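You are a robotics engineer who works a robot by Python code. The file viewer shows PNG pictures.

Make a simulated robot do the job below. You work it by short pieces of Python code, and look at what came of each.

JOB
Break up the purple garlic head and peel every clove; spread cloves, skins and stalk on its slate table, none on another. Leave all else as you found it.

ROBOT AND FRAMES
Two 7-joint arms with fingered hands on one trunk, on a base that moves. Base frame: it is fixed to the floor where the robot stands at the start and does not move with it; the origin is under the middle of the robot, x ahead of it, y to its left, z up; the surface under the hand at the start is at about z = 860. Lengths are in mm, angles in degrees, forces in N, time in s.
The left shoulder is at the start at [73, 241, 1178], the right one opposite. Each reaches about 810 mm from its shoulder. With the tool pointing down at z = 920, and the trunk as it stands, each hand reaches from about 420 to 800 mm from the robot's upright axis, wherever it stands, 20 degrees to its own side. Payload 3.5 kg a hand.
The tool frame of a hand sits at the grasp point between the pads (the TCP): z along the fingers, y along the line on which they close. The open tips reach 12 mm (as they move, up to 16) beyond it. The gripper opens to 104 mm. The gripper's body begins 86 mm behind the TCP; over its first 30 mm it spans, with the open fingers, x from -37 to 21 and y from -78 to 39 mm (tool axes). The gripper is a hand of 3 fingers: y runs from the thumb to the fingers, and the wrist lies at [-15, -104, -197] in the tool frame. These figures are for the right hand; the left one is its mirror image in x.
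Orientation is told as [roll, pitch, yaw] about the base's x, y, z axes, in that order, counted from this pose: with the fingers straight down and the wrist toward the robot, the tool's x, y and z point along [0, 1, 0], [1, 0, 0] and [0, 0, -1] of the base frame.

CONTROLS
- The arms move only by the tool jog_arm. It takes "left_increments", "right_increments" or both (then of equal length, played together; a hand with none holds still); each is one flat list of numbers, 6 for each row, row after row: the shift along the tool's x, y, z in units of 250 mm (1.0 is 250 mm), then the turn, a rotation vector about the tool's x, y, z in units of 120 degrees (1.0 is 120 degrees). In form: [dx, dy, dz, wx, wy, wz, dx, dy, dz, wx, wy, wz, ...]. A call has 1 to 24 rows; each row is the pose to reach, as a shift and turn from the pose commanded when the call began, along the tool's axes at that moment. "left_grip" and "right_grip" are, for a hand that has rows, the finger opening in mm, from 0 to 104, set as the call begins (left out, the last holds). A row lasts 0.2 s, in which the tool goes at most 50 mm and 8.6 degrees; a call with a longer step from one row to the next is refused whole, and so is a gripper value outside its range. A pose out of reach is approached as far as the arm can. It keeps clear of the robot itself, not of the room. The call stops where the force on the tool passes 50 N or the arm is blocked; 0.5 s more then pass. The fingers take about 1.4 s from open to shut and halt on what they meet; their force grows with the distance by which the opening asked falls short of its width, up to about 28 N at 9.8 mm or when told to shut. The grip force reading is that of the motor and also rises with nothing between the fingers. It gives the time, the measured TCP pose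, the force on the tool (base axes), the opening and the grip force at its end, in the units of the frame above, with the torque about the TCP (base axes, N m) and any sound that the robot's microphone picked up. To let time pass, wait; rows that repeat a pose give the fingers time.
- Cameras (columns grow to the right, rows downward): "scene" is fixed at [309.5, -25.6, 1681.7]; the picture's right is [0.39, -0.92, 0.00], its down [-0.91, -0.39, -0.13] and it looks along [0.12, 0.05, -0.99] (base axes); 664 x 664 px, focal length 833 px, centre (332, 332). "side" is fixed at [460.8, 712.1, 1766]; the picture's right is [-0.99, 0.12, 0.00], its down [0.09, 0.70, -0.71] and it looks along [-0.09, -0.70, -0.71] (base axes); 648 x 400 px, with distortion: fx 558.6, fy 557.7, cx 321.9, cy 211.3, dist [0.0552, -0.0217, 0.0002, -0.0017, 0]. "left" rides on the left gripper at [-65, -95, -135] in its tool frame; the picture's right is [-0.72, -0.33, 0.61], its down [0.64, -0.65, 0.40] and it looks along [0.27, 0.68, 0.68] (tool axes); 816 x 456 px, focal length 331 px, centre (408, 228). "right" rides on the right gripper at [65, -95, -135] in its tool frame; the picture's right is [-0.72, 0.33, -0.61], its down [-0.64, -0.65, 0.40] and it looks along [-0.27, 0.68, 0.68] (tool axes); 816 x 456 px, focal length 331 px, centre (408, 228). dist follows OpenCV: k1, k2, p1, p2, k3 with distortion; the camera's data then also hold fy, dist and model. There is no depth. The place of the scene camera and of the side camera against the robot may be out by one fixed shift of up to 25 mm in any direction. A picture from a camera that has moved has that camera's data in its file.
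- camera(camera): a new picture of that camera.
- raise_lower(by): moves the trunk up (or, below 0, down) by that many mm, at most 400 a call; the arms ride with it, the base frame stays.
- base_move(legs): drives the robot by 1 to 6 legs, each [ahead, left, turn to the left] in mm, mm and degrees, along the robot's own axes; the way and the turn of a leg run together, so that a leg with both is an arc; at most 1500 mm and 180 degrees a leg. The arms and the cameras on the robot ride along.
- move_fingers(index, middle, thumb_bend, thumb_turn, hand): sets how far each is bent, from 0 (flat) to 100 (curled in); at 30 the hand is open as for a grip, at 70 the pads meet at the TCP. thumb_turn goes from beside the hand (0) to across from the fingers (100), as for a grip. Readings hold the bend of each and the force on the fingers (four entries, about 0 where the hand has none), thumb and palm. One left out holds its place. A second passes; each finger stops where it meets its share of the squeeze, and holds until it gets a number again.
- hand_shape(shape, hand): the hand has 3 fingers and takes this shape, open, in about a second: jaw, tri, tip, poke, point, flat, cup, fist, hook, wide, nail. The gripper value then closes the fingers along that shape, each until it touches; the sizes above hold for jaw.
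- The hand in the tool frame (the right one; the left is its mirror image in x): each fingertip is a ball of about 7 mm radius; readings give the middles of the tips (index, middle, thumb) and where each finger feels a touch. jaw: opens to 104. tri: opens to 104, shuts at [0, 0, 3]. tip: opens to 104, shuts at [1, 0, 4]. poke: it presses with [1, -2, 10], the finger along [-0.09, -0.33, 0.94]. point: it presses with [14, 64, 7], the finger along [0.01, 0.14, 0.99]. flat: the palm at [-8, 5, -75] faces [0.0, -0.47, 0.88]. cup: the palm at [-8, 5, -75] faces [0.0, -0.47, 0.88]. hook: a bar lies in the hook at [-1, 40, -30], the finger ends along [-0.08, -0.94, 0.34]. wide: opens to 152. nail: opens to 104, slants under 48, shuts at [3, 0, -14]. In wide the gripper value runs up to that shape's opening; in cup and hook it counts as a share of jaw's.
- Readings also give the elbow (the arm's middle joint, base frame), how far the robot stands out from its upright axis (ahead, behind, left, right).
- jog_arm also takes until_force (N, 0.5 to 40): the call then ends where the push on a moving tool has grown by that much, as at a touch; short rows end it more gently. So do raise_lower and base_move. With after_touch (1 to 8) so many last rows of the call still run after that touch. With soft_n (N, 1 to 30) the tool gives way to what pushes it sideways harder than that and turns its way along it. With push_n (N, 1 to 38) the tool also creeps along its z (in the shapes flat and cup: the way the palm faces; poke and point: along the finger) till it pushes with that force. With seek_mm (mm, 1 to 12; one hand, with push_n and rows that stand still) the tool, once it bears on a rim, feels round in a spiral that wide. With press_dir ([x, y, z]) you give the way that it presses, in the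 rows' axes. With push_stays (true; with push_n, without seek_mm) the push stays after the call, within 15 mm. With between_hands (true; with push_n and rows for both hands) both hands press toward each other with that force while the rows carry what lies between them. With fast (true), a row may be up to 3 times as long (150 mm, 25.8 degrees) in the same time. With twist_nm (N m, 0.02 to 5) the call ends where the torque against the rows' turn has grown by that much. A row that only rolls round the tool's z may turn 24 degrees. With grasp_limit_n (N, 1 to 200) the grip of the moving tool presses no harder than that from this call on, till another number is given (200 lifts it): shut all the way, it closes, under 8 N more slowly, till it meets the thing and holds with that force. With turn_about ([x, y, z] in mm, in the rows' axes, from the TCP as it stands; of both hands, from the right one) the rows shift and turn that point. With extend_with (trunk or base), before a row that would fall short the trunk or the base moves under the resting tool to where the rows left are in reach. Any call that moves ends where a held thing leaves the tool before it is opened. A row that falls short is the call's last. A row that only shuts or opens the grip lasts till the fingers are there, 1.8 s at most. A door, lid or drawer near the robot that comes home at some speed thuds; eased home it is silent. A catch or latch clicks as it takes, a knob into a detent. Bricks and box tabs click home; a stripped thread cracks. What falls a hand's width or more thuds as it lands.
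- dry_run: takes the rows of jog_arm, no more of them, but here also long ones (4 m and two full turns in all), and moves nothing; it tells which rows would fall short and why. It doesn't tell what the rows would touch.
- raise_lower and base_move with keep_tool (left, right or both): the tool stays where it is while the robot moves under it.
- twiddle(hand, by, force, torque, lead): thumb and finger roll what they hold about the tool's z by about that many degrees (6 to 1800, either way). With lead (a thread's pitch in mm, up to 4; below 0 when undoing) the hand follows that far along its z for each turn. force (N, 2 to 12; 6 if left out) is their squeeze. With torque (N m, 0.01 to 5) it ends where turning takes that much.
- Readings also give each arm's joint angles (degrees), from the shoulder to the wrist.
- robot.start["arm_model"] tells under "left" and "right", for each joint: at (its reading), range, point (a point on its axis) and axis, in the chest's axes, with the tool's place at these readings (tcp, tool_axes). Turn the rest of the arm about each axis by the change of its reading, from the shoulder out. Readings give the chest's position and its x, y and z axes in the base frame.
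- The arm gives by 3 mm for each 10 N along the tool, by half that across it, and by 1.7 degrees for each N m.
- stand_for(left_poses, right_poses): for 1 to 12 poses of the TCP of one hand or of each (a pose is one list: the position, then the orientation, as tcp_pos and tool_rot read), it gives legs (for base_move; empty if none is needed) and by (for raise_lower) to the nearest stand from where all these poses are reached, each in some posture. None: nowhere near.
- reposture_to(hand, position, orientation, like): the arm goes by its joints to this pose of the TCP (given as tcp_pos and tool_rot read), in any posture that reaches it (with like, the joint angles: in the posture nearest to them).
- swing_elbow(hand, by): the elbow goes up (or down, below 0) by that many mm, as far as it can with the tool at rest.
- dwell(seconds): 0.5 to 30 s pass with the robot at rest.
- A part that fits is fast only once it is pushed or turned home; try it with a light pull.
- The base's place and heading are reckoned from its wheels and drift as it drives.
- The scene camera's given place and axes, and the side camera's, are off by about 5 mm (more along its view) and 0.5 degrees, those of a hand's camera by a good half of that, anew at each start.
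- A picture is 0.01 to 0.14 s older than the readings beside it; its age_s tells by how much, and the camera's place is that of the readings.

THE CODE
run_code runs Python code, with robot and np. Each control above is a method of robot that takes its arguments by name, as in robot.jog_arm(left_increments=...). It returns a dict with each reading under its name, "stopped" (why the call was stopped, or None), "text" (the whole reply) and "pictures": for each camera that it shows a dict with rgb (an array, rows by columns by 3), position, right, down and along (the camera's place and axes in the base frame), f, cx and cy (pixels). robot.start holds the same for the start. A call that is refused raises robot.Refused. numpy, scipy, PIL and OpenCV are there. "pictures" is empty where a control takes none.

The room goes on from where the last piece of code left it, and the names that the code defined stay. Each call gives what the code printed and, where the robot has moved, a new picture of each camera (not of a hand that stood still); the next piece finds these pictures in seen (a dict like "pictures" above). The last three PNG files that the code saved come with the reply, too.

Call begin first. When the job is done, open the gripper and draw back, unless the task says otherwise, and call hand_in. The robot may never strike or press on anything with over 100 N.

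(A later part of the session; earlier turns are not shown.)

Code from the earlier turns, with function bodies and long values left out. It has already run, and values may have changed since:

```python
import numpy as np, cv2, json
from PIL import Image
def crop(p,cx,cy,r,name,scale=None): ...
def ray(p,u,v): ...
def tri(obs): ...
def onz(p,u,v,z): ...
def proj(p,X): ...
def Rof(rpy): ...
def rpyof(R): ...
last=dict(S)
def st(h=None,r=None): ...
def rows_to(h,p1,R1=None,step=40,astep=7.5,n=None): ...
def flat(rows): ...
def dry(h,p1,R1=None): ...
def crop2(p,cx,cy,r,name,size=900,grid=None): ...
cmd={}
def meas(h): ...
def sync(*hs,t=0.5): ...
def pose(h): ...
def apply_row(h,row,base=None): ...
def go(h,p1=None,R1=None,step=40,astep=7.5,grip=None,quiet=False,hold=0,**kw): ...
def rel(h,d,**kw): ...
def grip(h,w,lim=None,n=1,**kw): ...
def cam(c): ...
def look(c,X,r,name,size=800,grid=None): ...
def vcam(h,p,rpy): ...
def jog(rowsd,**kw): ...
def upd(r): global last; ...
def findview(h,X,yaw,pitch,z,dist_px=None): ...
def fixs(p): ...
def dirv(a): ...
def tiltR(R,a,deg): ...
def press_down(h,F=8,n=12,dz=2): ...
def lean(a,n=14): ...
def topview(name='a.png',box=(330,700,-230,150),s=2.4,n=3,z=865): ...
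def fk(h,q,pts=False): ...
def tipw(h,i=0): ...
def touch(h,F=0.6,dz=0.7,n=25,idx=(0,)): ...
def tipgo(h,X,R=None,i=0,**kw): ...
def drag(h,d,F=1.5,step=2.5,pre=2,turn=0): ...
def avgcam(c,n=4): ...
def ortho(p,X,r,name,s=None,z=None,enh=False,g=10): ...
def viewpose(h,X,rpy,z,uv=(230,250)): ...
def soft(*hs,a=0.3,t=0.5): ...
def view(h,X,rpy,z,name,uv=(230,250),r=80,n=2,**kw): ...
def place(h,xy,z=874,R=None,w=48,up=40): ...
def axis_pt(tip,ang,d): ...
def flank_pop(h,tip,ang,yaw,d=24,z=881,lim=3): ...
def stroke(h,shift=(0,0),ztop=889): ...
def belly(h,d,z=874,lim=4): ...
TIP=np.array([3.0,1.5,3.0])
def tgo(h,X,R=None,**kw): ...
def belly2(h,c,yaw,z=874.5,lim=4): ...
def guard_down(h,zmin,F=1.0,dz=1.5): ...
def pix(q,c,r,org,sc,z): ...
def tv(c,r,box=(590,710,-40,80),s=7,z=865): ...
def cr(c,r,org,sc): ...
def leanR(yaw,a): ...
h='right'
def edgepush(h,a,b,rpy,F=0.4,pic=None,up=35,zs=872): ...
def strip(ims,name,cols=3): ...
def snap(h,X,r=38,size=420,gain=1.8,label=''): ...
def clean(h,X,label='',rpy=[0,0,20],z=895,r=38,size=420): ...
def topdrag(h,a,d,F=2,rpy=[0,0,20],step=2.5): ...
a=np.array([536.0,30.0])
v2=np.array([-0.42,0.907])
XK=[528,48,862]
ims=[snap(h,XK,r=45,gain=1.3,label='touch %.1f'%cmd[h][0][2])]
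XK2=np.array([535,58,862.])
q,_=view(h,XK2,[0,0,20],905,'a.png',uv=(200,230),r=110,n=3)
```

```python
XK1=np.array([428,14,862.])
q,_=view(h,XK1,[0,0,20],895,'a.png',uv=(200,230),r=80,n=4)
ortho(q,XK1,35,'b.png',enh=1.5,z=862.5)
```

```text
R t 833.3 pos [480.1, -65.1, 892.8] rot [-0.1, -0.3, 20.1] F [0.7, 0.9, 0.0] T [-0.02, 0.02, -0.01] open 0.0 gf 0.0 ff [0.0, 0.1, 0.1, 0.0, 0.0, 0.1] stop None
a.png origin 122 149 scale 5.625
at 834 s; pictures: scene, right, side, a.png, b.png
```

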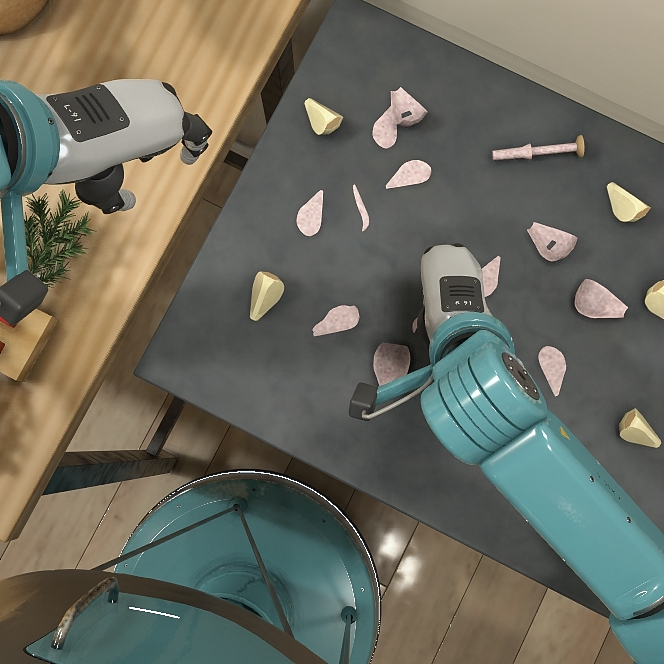

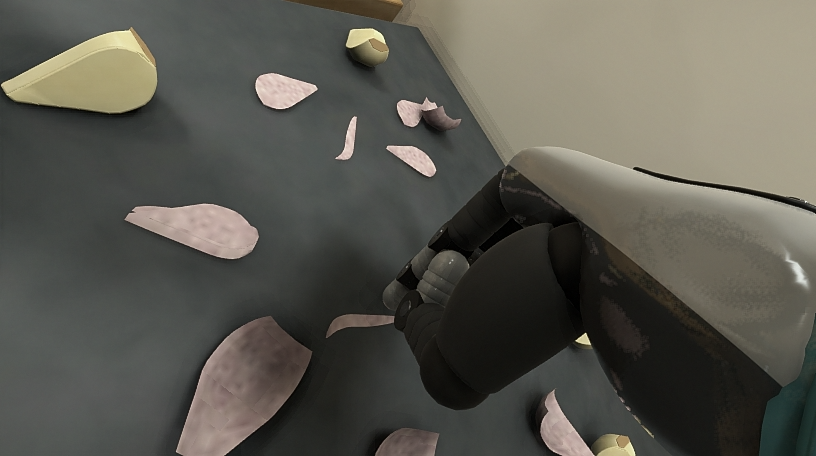

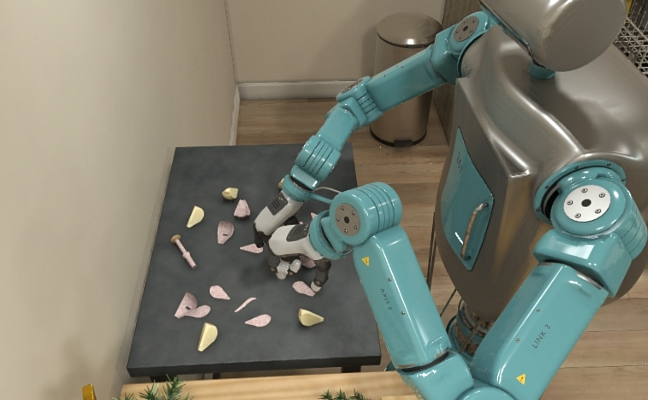

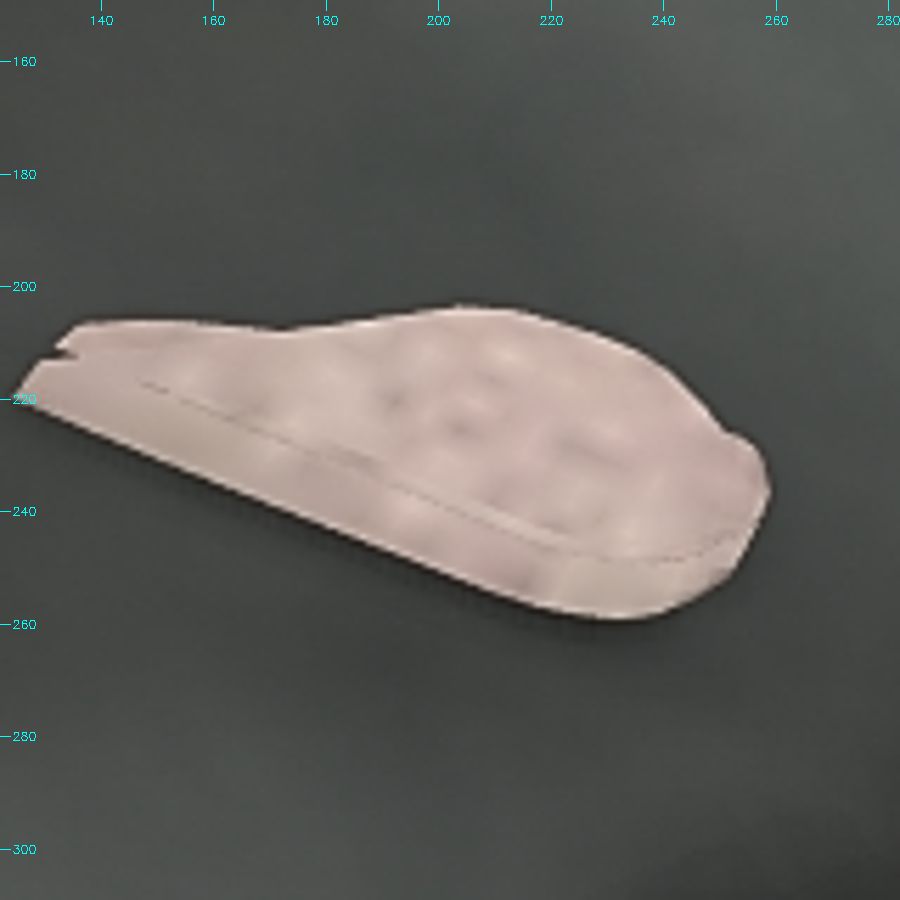

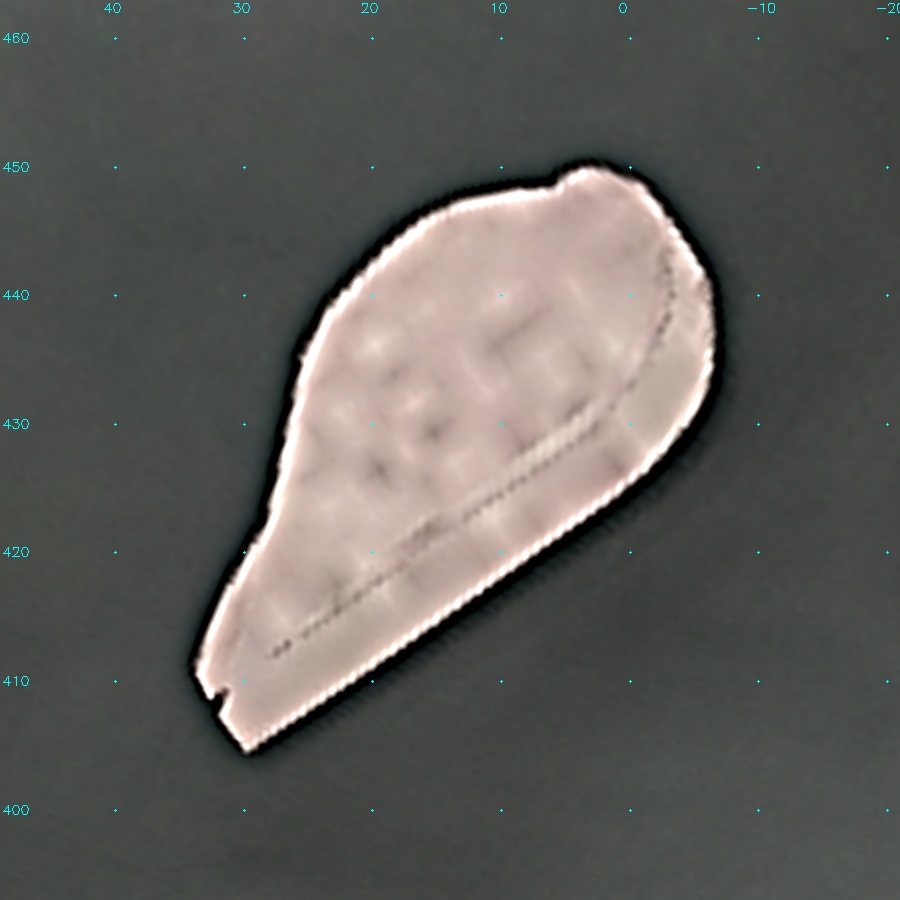

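```python
BALL=(395.3,298.3)
def snap2(h,X,r=38,size=420,gain=1.6,label='',zc=None):
    q=avgcam(h,2); X=np.array(X,float); s=size/(2*r)
    ortho(q,X,r,'_t.png',s=s,z=862.5,enh=1.0,g=20)
    a=np.array(Image.open('_t.png')).astype(float); import os; os.remove('_t.png')
    a=np.clip(a*gain,0,255).astype(np.uint8)[:size-2,:size-2].copy()
    o,d=ray(q,*BALL); d=d/np.linalg.norm(d); B=o+d*np.linalg.norm(np.array([65,-95,-135.])-TIP)
    cv2.circle(a,(int((X[1]+r-B[1])*s),int((X[0]+r-B[0])*s)),int(2*s),(255,0,0),1)
    cv2.putText(a,label+' B %.1f %.1f %.1f'%tuple(B),(30,size-12),0,0.5,(255,255,0),1)
    return a
u=np.array([0.81,0.58])
a=np.array([421.5,5.3])+[2.5,1]
tgo(h,[a[0],a[1],890],step=25,hold=1); soft(h)
tgo(h,[a[0],a[1],873],step=5,hold=1)
ims=[snap2(h,XK1,label='above')]
r=touch(h,F=0.25,dz=0.4,n=16)
ims.append(snap2(h,XK1,label='touch %.1f'%cmd[h][0][2]))
strip(ims,'a.png',cols=2)
```

```text
R t 835.0 pos [423.7, 3.5, 893.1] rot [-0.1, -0.1, 20.1] F [0.6, 0.8, 0.3] T [0.0, 0.02, -0.03] open 0.0 gf 0.1 ff [0.1, 0.0, 0.0, 0.1, 0.0, 0.1] stop None
R t 836.8 pos [423.1, 3.1, 875.0] rot [-0.1, -0.2, 20.2] F [0.0, 0.5, 0.0] T [0.01, 0.0, 0.01] open 0.0 gf 0.0 ff [0.0, 0.0, 0.0, 0.1, 0.0, 0.0] stop None
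R t 840.8 pos [423.7, 3.7, 872.2] rot [0.0, -0.3, 20.2] F [0.3, -0.1, 1.0] T [0.01, 0.0, 0.02] open 0.0 gf 0.1 ff [1.2, 0.1, 0.0, 0.0, 0.0, 0.1] stop None
   tip [424.1   6.6 868.7] cmd [423.6   3.  871.6] [[4.6, 5.0, 10.9], None, None]
at 841 s; pictures: scene, right, side, a.png
```

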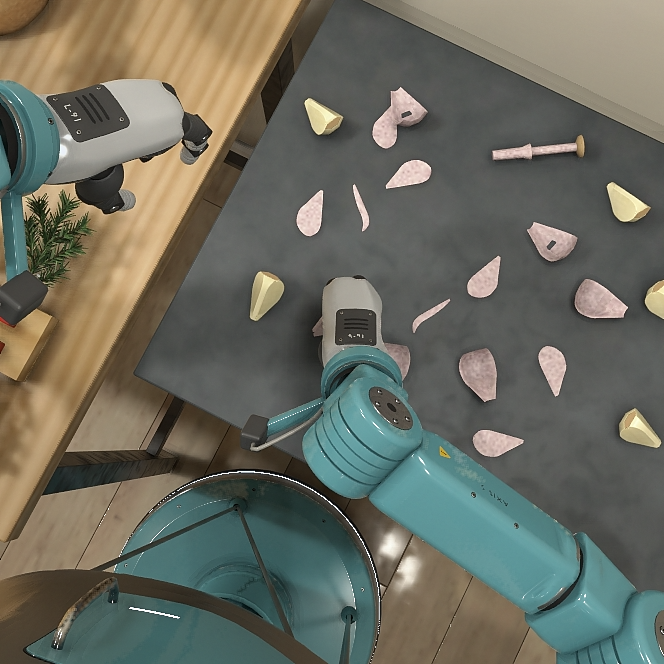

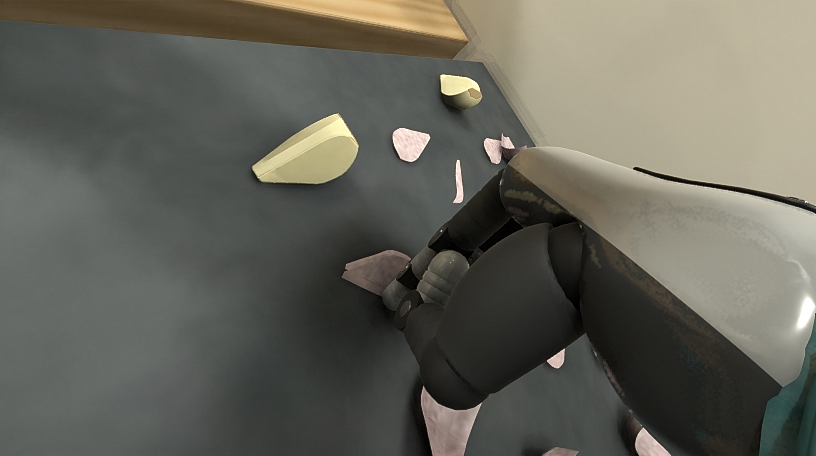

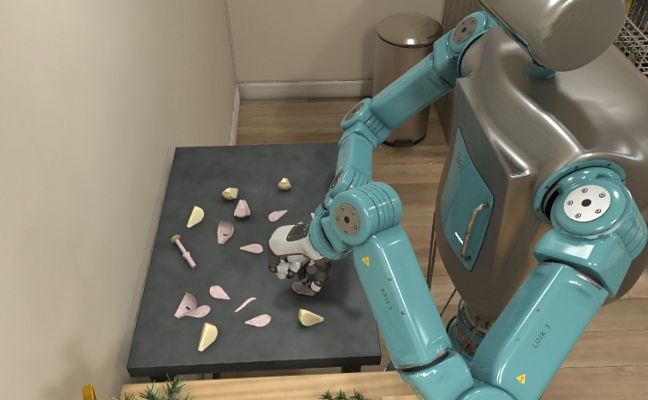

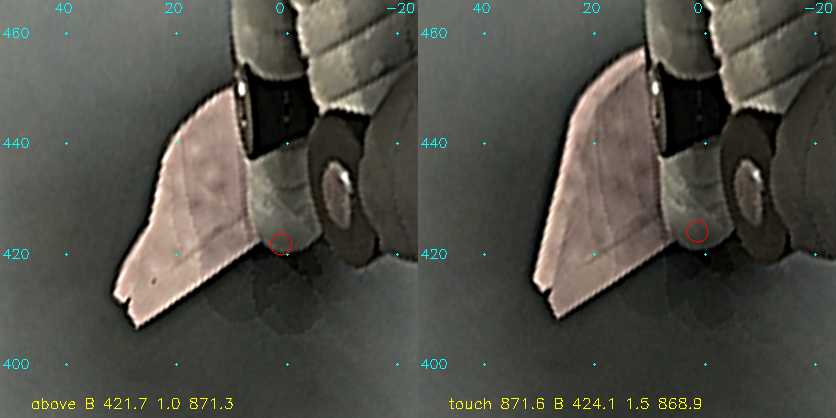

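```python
rel(h,[0,0,4],step=2,quiet=True)
rel(h,np.r_[u*3.2,0],step=2,quiet=True)
r=touch(h,F=0.25,dz=0.4,n=16)
XK=[432,16,862]
ims=[snap2(h,XK,label='touch %.1f'%cmd[h][0][2])]
rel(h,[0,0,0.3],step=1,quiet=True)
for k in range(5):
    r=rel(h,np.r_[u*3,0],step=1.0); print(r.get('right_touch'))
    ims.append(snap2(h,XK,label='z%.1f'%cmd[h][0][2]))
strip(ims,'a.png')
```

```text
R t 844.6 pos [426.3, 6.1, 872.8] rot [0.0, -0.2, 20.2] F [0.4, -0.2, 0.4] T [-0.02, 0.01, 0.03] open 0.0 gf 0.1 ff [0.4, 0.0, 0.0, 0.0, 0.0, 0.0] stop None
   tip [426.7   9.  869.3] cmd [426.2   4.8 872.8] [[4.8, 4.1, 11.0], None, None]
R t 845.7 pos [428.8, 6.3, 873.3] rot [0.0, -0.2, 20.2] F [0.1, -0.4, -0.5] T [0.0, 0.04, 0.02] open 0.0 gf 0.1 ff [0.4, 0.0, 0.0, 0.1, 0.1, 0.0] stop None
[[4.9, 4.2, 11.3], None, None]
R t 846.6 pos [430.9, 9.1, 874.7] rot [0.0, -0.2, 20.2] F [-0.2, 0.2, 0.5] T [0.0, 0.0, -0.01] open 0.0 gf 0.0 ff [0.1, 0.1, 0.0, 0.0, 0.0, 0.0] stop None
None
R t 847.9 pos [433.5, 10.8, 874.0] rot [-0.1, -0.2, 20.2] F [-0.8, -0.3, -0.2] T [-0.04, 0.01, 0.02] open 0.0 gf 0.1 ff [0.1, 0.0, 0.0, 0.0, 0.1, 0.1] stop None
None
R t 848.9 pos [436.6, 11.6, 871.6] rot [0.0, -0.2, 20.2] F [-0.1, -0.4, -0.1] T [-0.01, -0.01, -0.01] open 0.0 gf 0.0 ff [0.0, 0.0, 0.0, 0.0, 0.0, 0.0] stop None
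None
R t 849.8 pos [438.5, 14.2, 873.6] rot [0.0, -0.2, 20.2] F [-0.8, -0.4, -0.7] T [0.03, 0.0, 0.01] open 0.0 gf 0.1 ff [0.1, 0.0, 0.0, 0.0, 0.0, 0.1] stop None
None
at 850 s; pictures: scene, right, side, a.png
```

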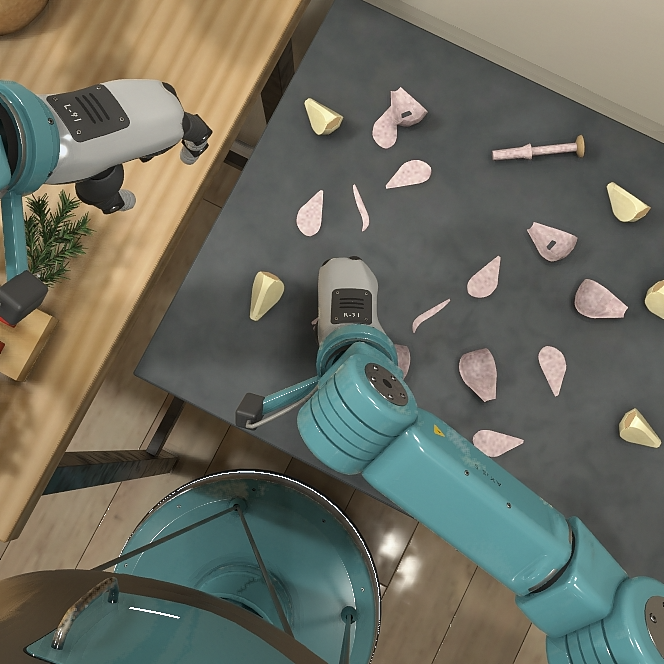

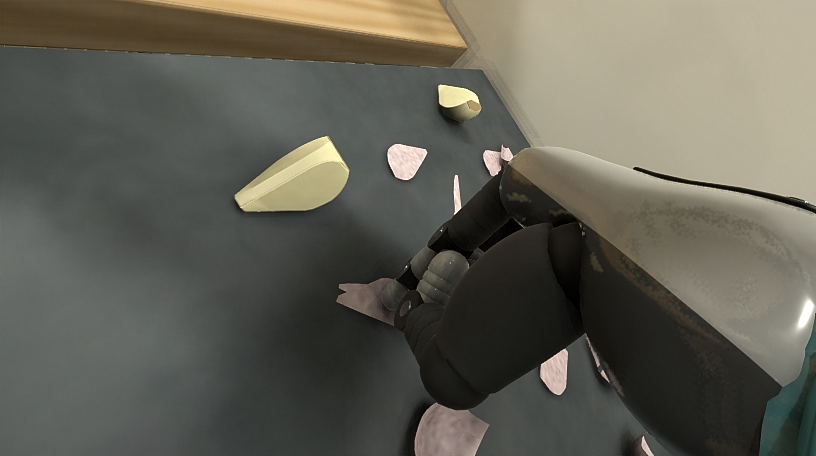

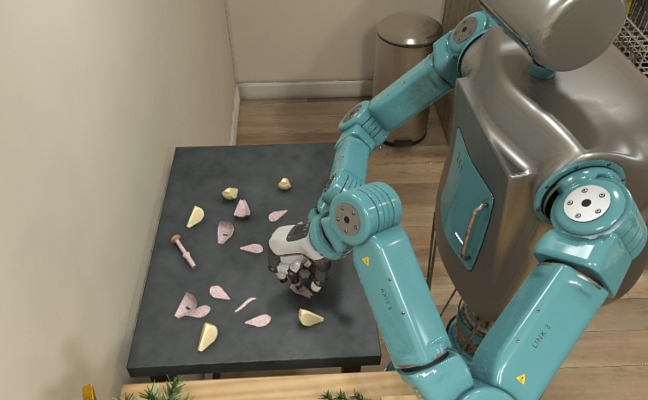

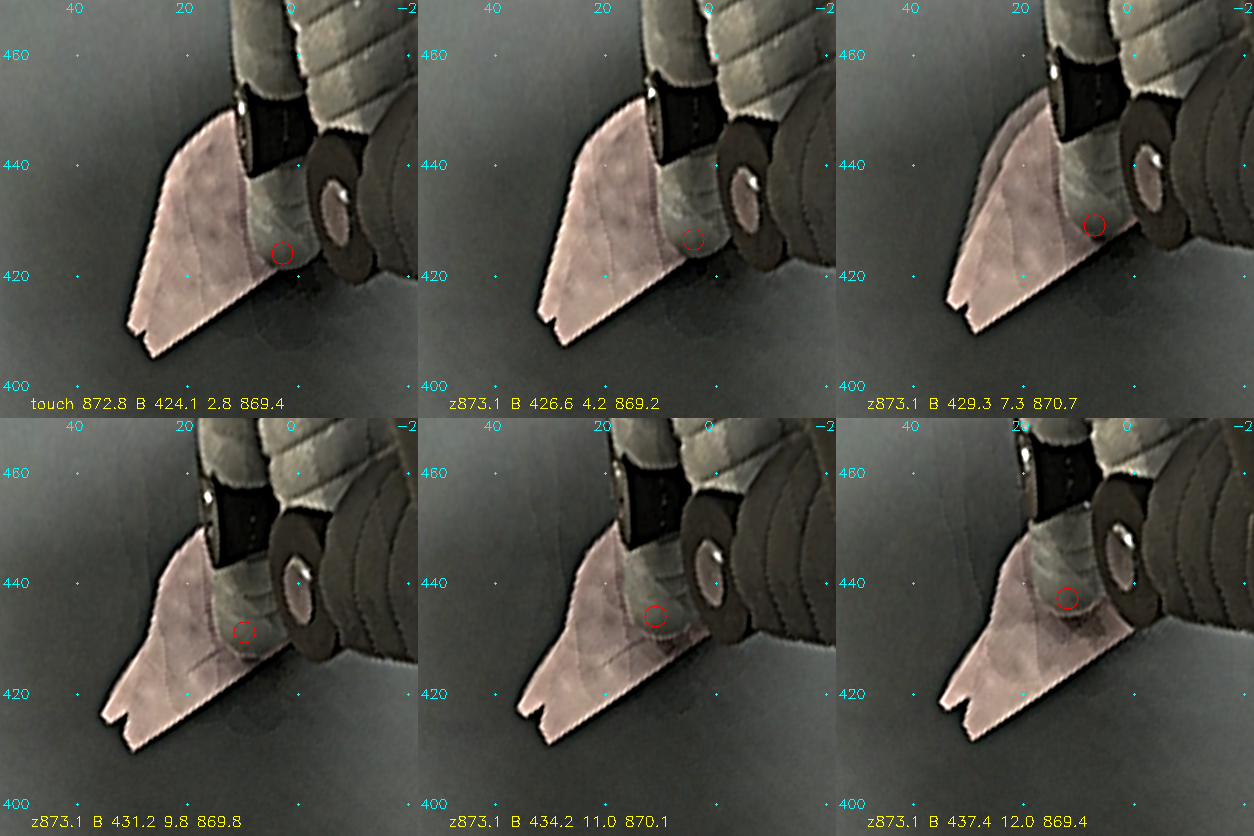

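```python
rel(h,[0,0,22],step=6)
XK1=np.array([434,20,862.])
q,_=view(h,XK1,[0,0,20],895,'a.png',uv=(200,230),r=80,n=4)
ortho(q,XK1,35,'b.png',enh=1.5,z=862.5)
```

```text
R t 850.9 pos [439.0, 14.6, 894.4] rot [0.0, -0.2, 20.2] F [0.2, -1.1, -1.2] T [0.0, -0.03, 0.01] open 0.0 gf 0.0 ff [0.0, 0.0, 0.0, 0.1, 0.0, 0.0] stop None
R t 852.2 pos [485.3, -60.7, 894.1] rot [-0.1, -0.2, 20.2] F [0.3, 0.4, -1.0] T [-0.03, 0.0, 0.02] open 0.0 gf 0.0 ff [0.1, 0.0, 0.1, 0.1, 0.0, 0.0] stop None
a.png origin 123 148 scale 5.625
at 853 s; pictures: scene, right, side, a.png, b.png
```

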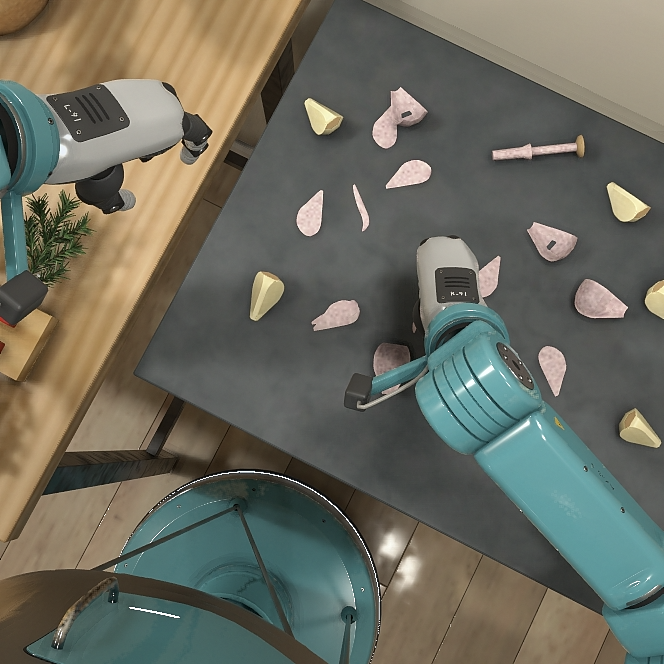

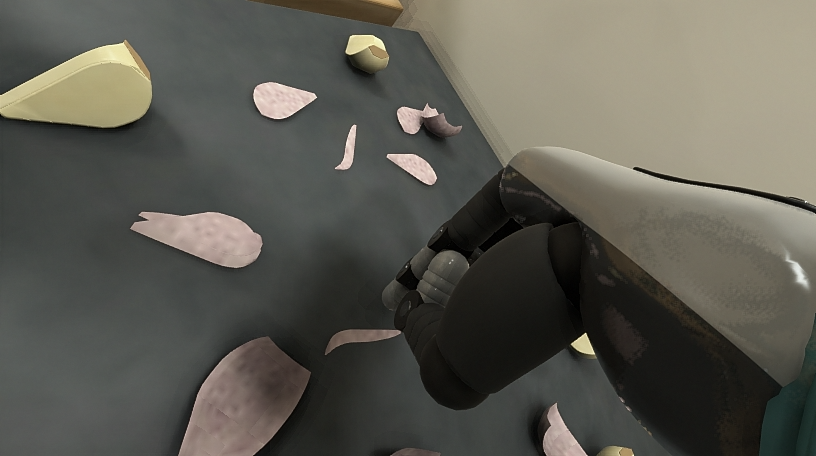

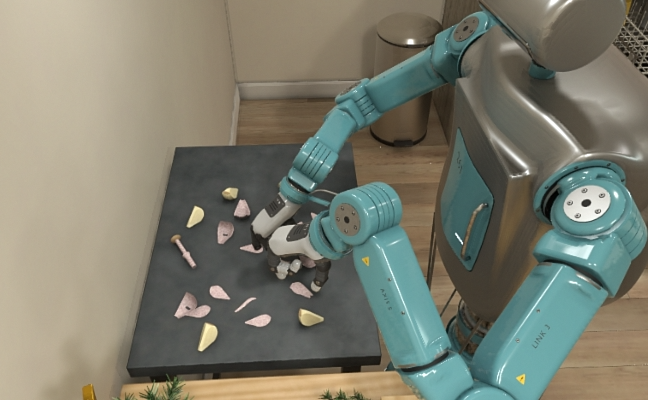

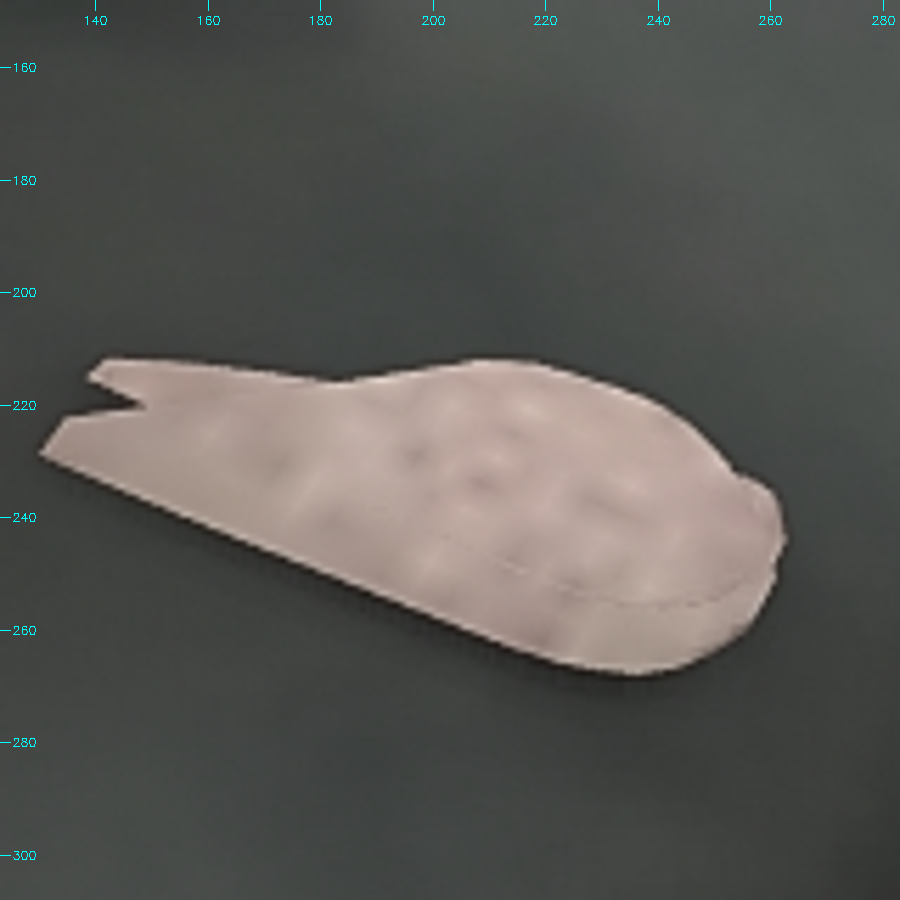

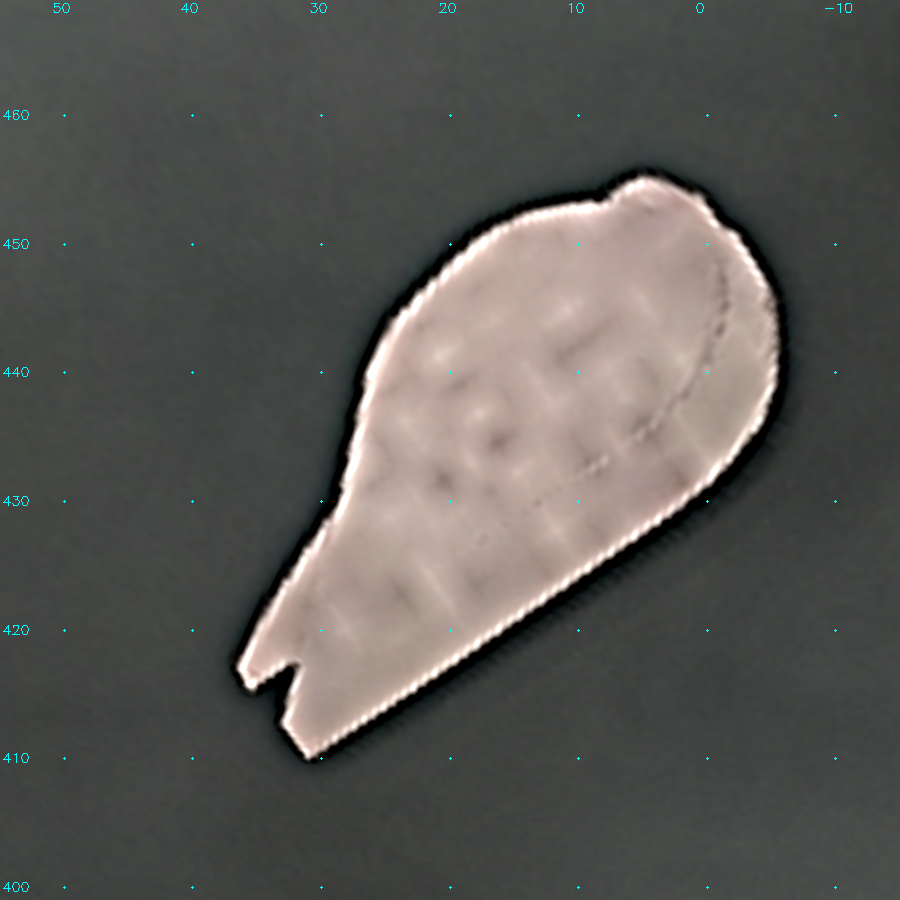

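```python
OFF=np.array([2.7,1.8])
def mdrag(h,a,d,F=2,step=2.5,X=None,ims=None):
    a=np.array(a,float)+OFF
    tgo(h,[a[0],a[1],890],[0,0,20],step=30,quiet=True,hold=1); soft(h)
    tgo(h,[a[0],a[1],872],step=7,quiet=True,hold=1)
    touch(h,F=0.4,dz=0.5,n=14)
    if ims is not None: ims.append(snap2(h,X,label='touch %.1f'%cmd[h][0][2]))
    drag(h,d,F=F,step=step,pre=3)
    if ims is not None: ims.append(snap2(h,X,label='dragged'))
    sync(h)
    rel(h,[0,0,22],step=6,quiet=True)
ims=[]; XK=[440,24,862]
mdrag(h,(449.5,23.3),u*14,F=2,X=XK,ims=ims)
ims.append(clean(h,XK,'after'))
strip(ims,'a.png')
```

```text
R t 859.1 pos [452.5, 22.8, 870.5] rot [0.1, -0.1, 19.6] F [0.2, 0.7, 1.3] T [0.01, 0.0, 0.03] open 0.0 gf 0.0 ff [1.1, 0.0, 0.0, 0.1, 0.1, 0.0] stop None
   tip [451.7  25.8 867.8] cmd [451.8  21.8 870. ] [[5.1, 3.1, 11.2], None, None]
R t 861.2 pos [462.0, 31.7, 871.2] rot [0.2, -0.2, 19.6] F [-1.0, -1.1, 4.3] T [-0.01, 0.01, 0.02] open 0.0 gf 0.1 ff [4.2, 0.1, 0.0, 0.0, 0.1, 0.1] stop None
   tip [461.6  33.8 868.5] [[4.9, 4.4, 11.2], None, None]
at 864 s; pictures: scene, right, side, a.png
```

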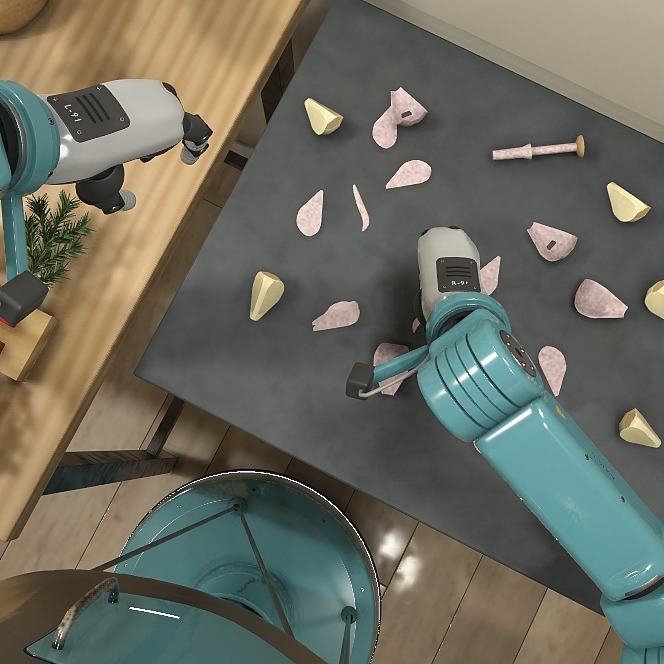

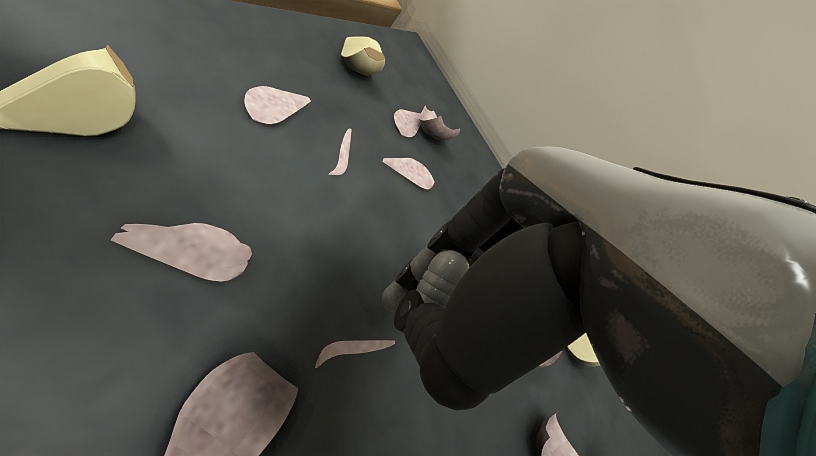

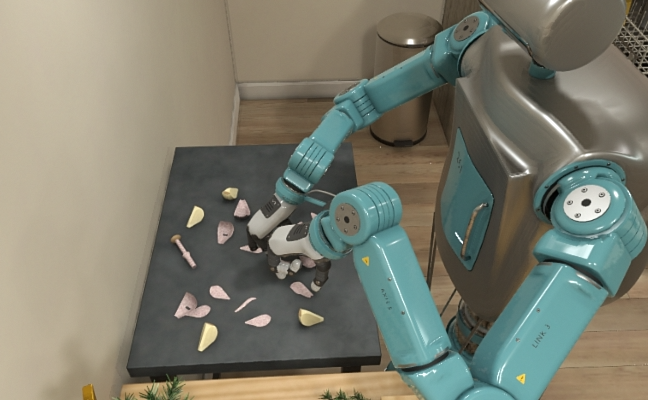

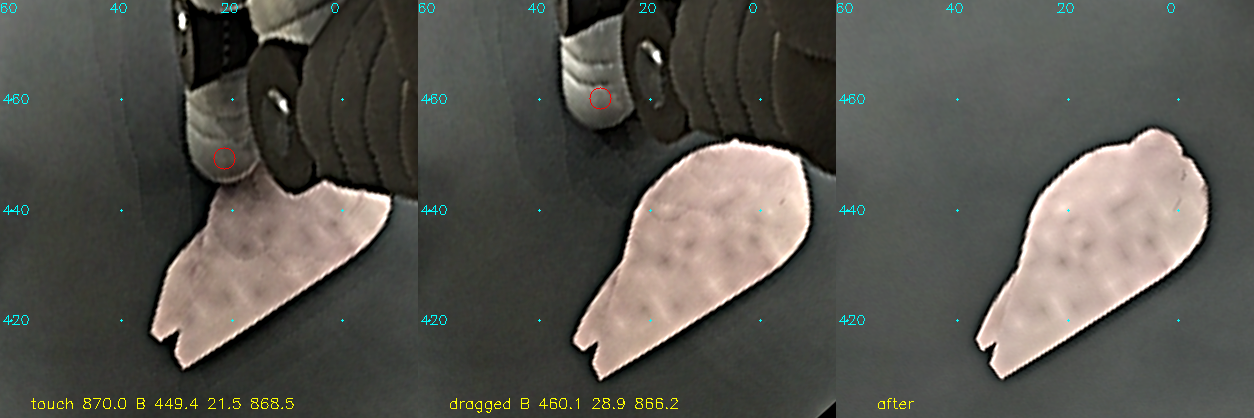

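```python
tgo(h,[424,28,892],[0,0,20],step=30,quiet=True,hold=1); soft(h)
tgo(h,[430,24,880],step=5,hold=2)
a_=snap2(h,[420,28,862],r=20,size=900,gain=1.5); Image.fromarray(a_).save('a.png'); print(cmd[h][0],last['right_tcp_pos'])
```

```text
R t 867.2 pos [430.3, 20.8, 880.8] rot [0.0, 0.3, 20.1] F [-0.4, -0.3, -0.3] T [0.02, 0.03, 0.05] open 0.0 gf 0.0 ff [0.1, 0.0, 0.0, 0.1, 0.1, 0.0] stop None
[429.62095143  20.66950429 883.00235249] [430.3, 20.8, 880.8]
at 867 s; pictures: scene, right, side, a.png
```

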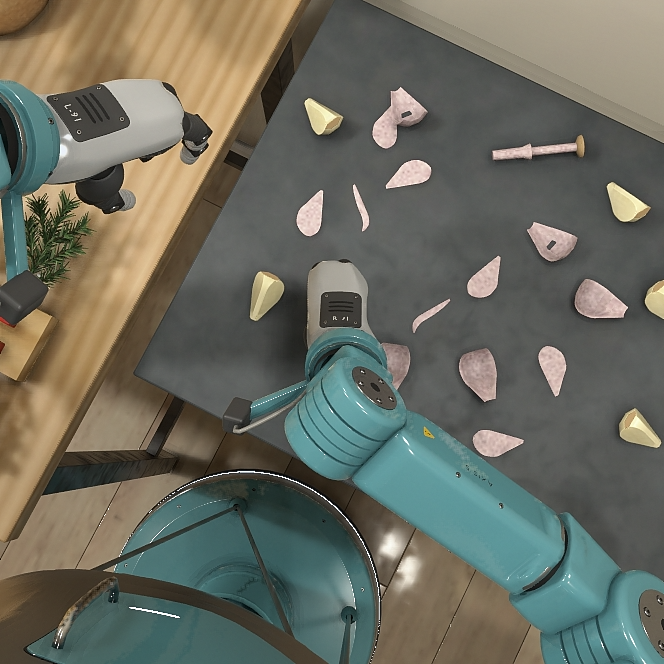

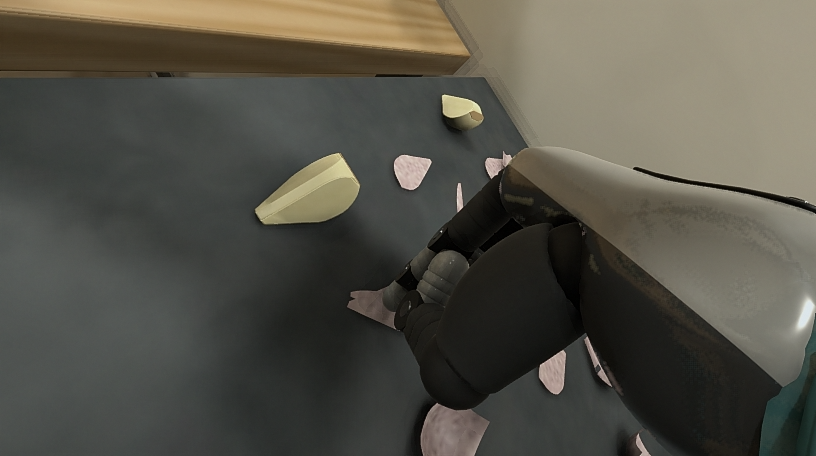

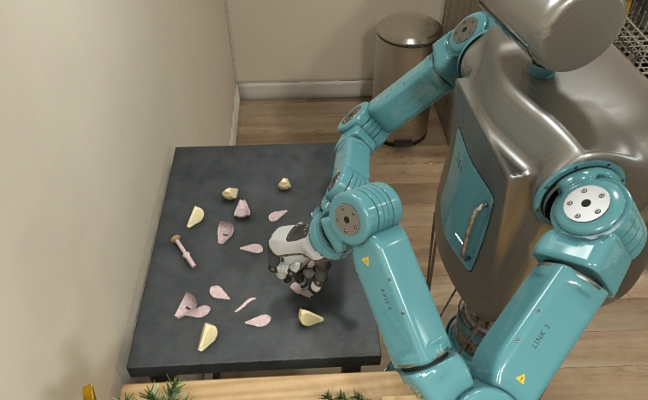

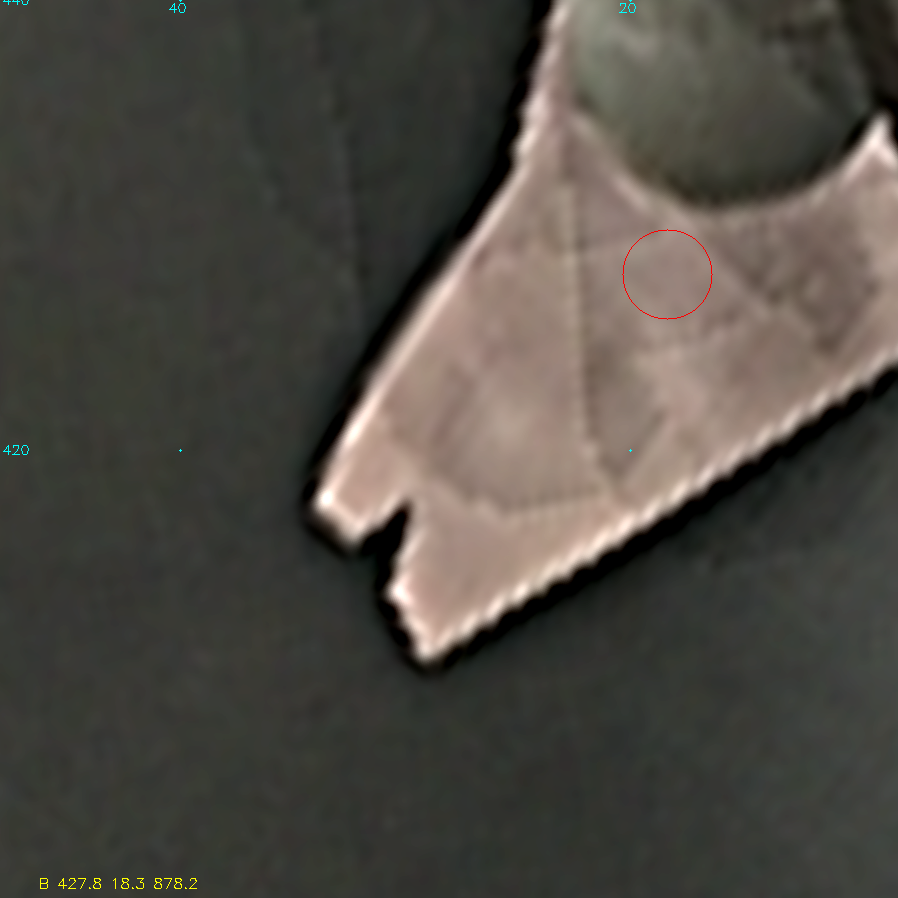

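```python
rel(h,[-9.6,13.7,0],step=5,quiet=True)
rel(h,[0,0,-7],step=3,quiet=True,hold=1)
XK=[428,26,862]
ims=[snap2(h,XK,r=32,label='above')]
touch(h,F=0.5,dz=0.4,n=18)
ims.append(snap2(h,XK,r=32,label='touch %.1f'%cmd[h][0][2]))
for k in range(3):
    r=rel(h,[2.3,2.0,-0.15],step=1.0); print(r.get('right_touch'))
    ims.append(snap2(h,XK,r=32,label='z%.1f'%cmd[h][0][2]))
rel(h,[0,0,22],step=6,quiet=True)
ims.append(clean(h,[436,22,862],'after'))
strip(ims,'a.png')
```

```text
R t 873.2 pos [420.0, 33.2, 872.8] rot [0.1, 0.2, 20.0] F [-0.4, 0.6, 1.7] T [0.0, 0.0, -0.01] open 0.0 gf 0.0 ff [1.8, 0.1, 0.0, 0.0, 0.0, 0.0] stop None
   tip [418.1  34.9 869.4] cmd [420.   34.4 872. ] [[0.4, 2.8, 9.9], None, None]
R t 874.4 pos [423.0, 34.9, 870.8] rot [0.0, 0.3, 20.1] F [-1.0, 0.3, 2.7] T [0.01, -0.04, -0.01] open 0.0 gf 0.0 ff [2.4, 0.1, 0.1, 0.1, 0.0, 0.2] stop None
[[-1.9, 1.0, 9.9], None, None]
R t 875.7 pos [424.9, 37.2, 870.0] rot [0.1, 0.3, 20.1] F [-0.2, 0.5, 1.0] T [0.0, 0.01, -0.03] open 0.0 gf 0.2 ff [1.4, 0.0, 0.0, 0.0, 0.1, 0.1] stop None
[[4.7, 3.0, 11.4], None, None]
R t 876.7 pos [427.2, 40.2, 871.5] rot [0.0, 0.3, 20.0] F [-0.2, 0.2, -0.1] T [0.01, 0.01, 0.01] open 0.0 gf 0.0 ff [0.7, 0.0, 0.1, 0.1, 0.0, 0.0] stop None
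[[5.2, 4.4, 10.9], None, None]
at 880 s; pictures: scene, right, side, a.png
```

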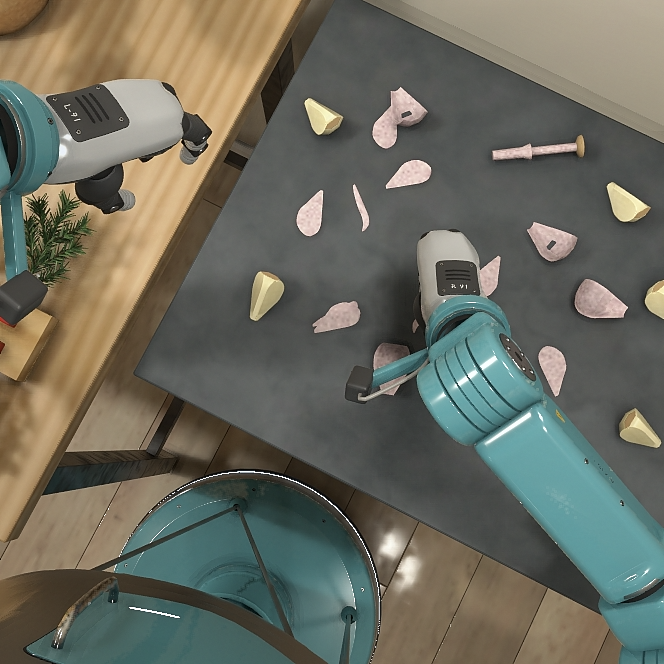

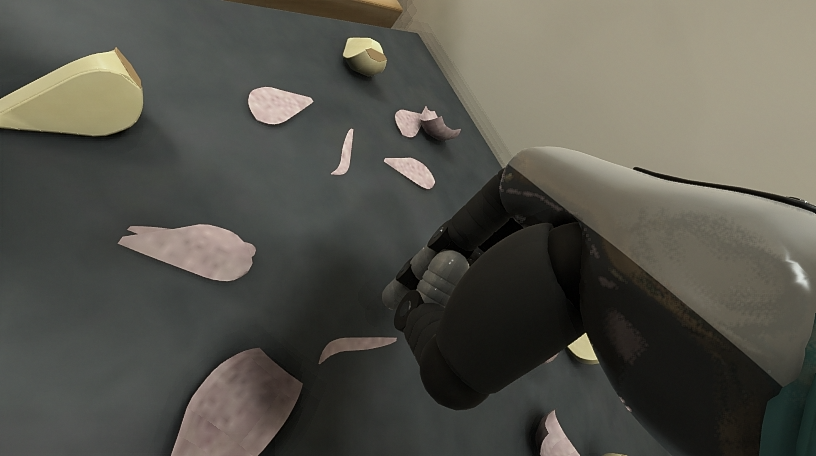

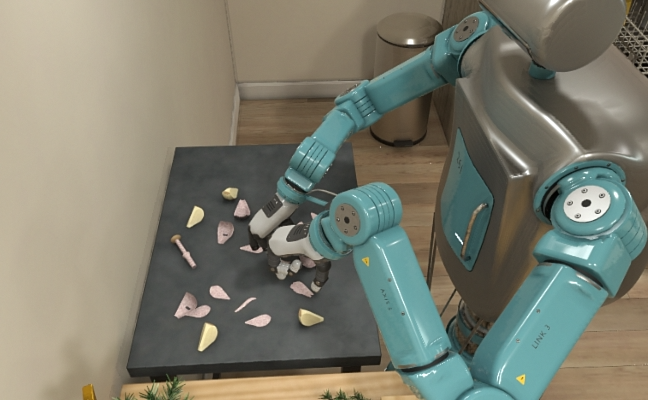

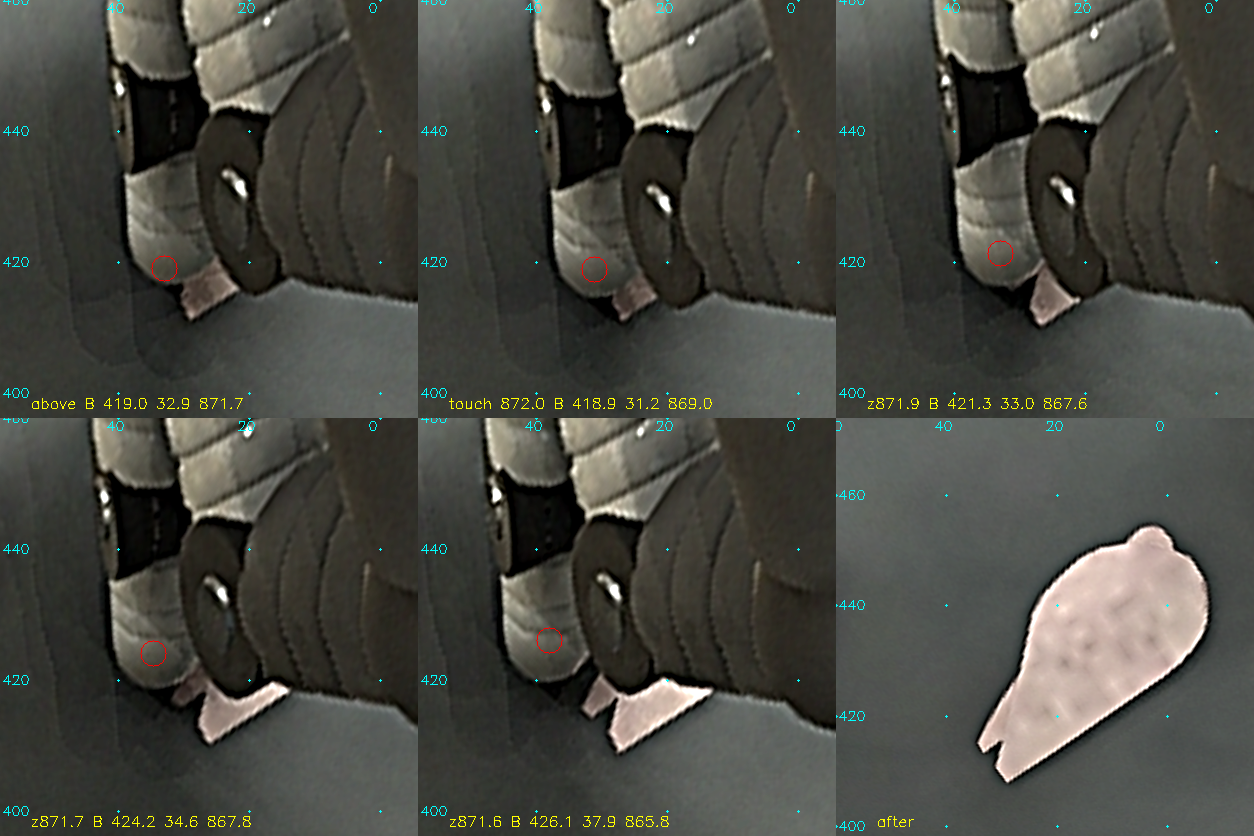

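```python
CO=np.array([1.3,3.8])
def snap2(h,X,r=38,size=420,gain=1.6,label='',zc=None):
    global Bc
    q=avgcam(h,2); X=np.array(X,float); s=size/(2*r)
    ortho(q,X,r,'_t.png',s=s,z=862.5,enh=1.0,g=20)
    a=np.array(Image.open('_t.png')).astype(float); import os; os.remove('_t.png')
    a=np.clip(a*gain,0,255).astype(np.uint8)[:size-2,:size-2].copy()
    o,d=ray(q,*BALL); d=d/np.linalg.norm(d); B=o+d*np.linalg.norm(np.array([65,-95,-135.])-TIP); B[:2]+=CO; Bc=B
    cv2.circle(a,(int((X[1]+r-B[1])*s),int((X[0]+r-B[0])*s)),int(2*s),(255,0,0),1)
    cv2.putText(a,label+' C %.1f %.1f %.1f'%tuple(B),(30,size-12),0,0.5,(255,255,0),1)
    return a
tgo(h,[428,22,892],[0,0,20],step=30,quiet=True,hold=1); soft(h)
tgo(h,[428,20,879],step=5,hold=2)
a_=snap2(h,[420,28,862],r=20,size=900,gain=1.5); Image.fromarray(a_).save('a.png'); print(cmd[h][0],last['right_tcp_pos'],Bc)
```

```text
R t 882.5 pos [429.1, 15.1, 881.8] rot [0.0, 0.3, 20.1] F [0.8, 0.1, 0.9] T [-0.01, 0.0, 0.05] open 0.0 gf 0.0 ff [0.0, 0.0, 0.0, 0.0, 0.1, 0.0] stop None
[427.62269434  16.66930898 882.00235537] [429.1, 15.1, 881.8] [429.022468    16.35590553 877.54639253]
at 883 s; pictures: scene, right, side, a.png
```

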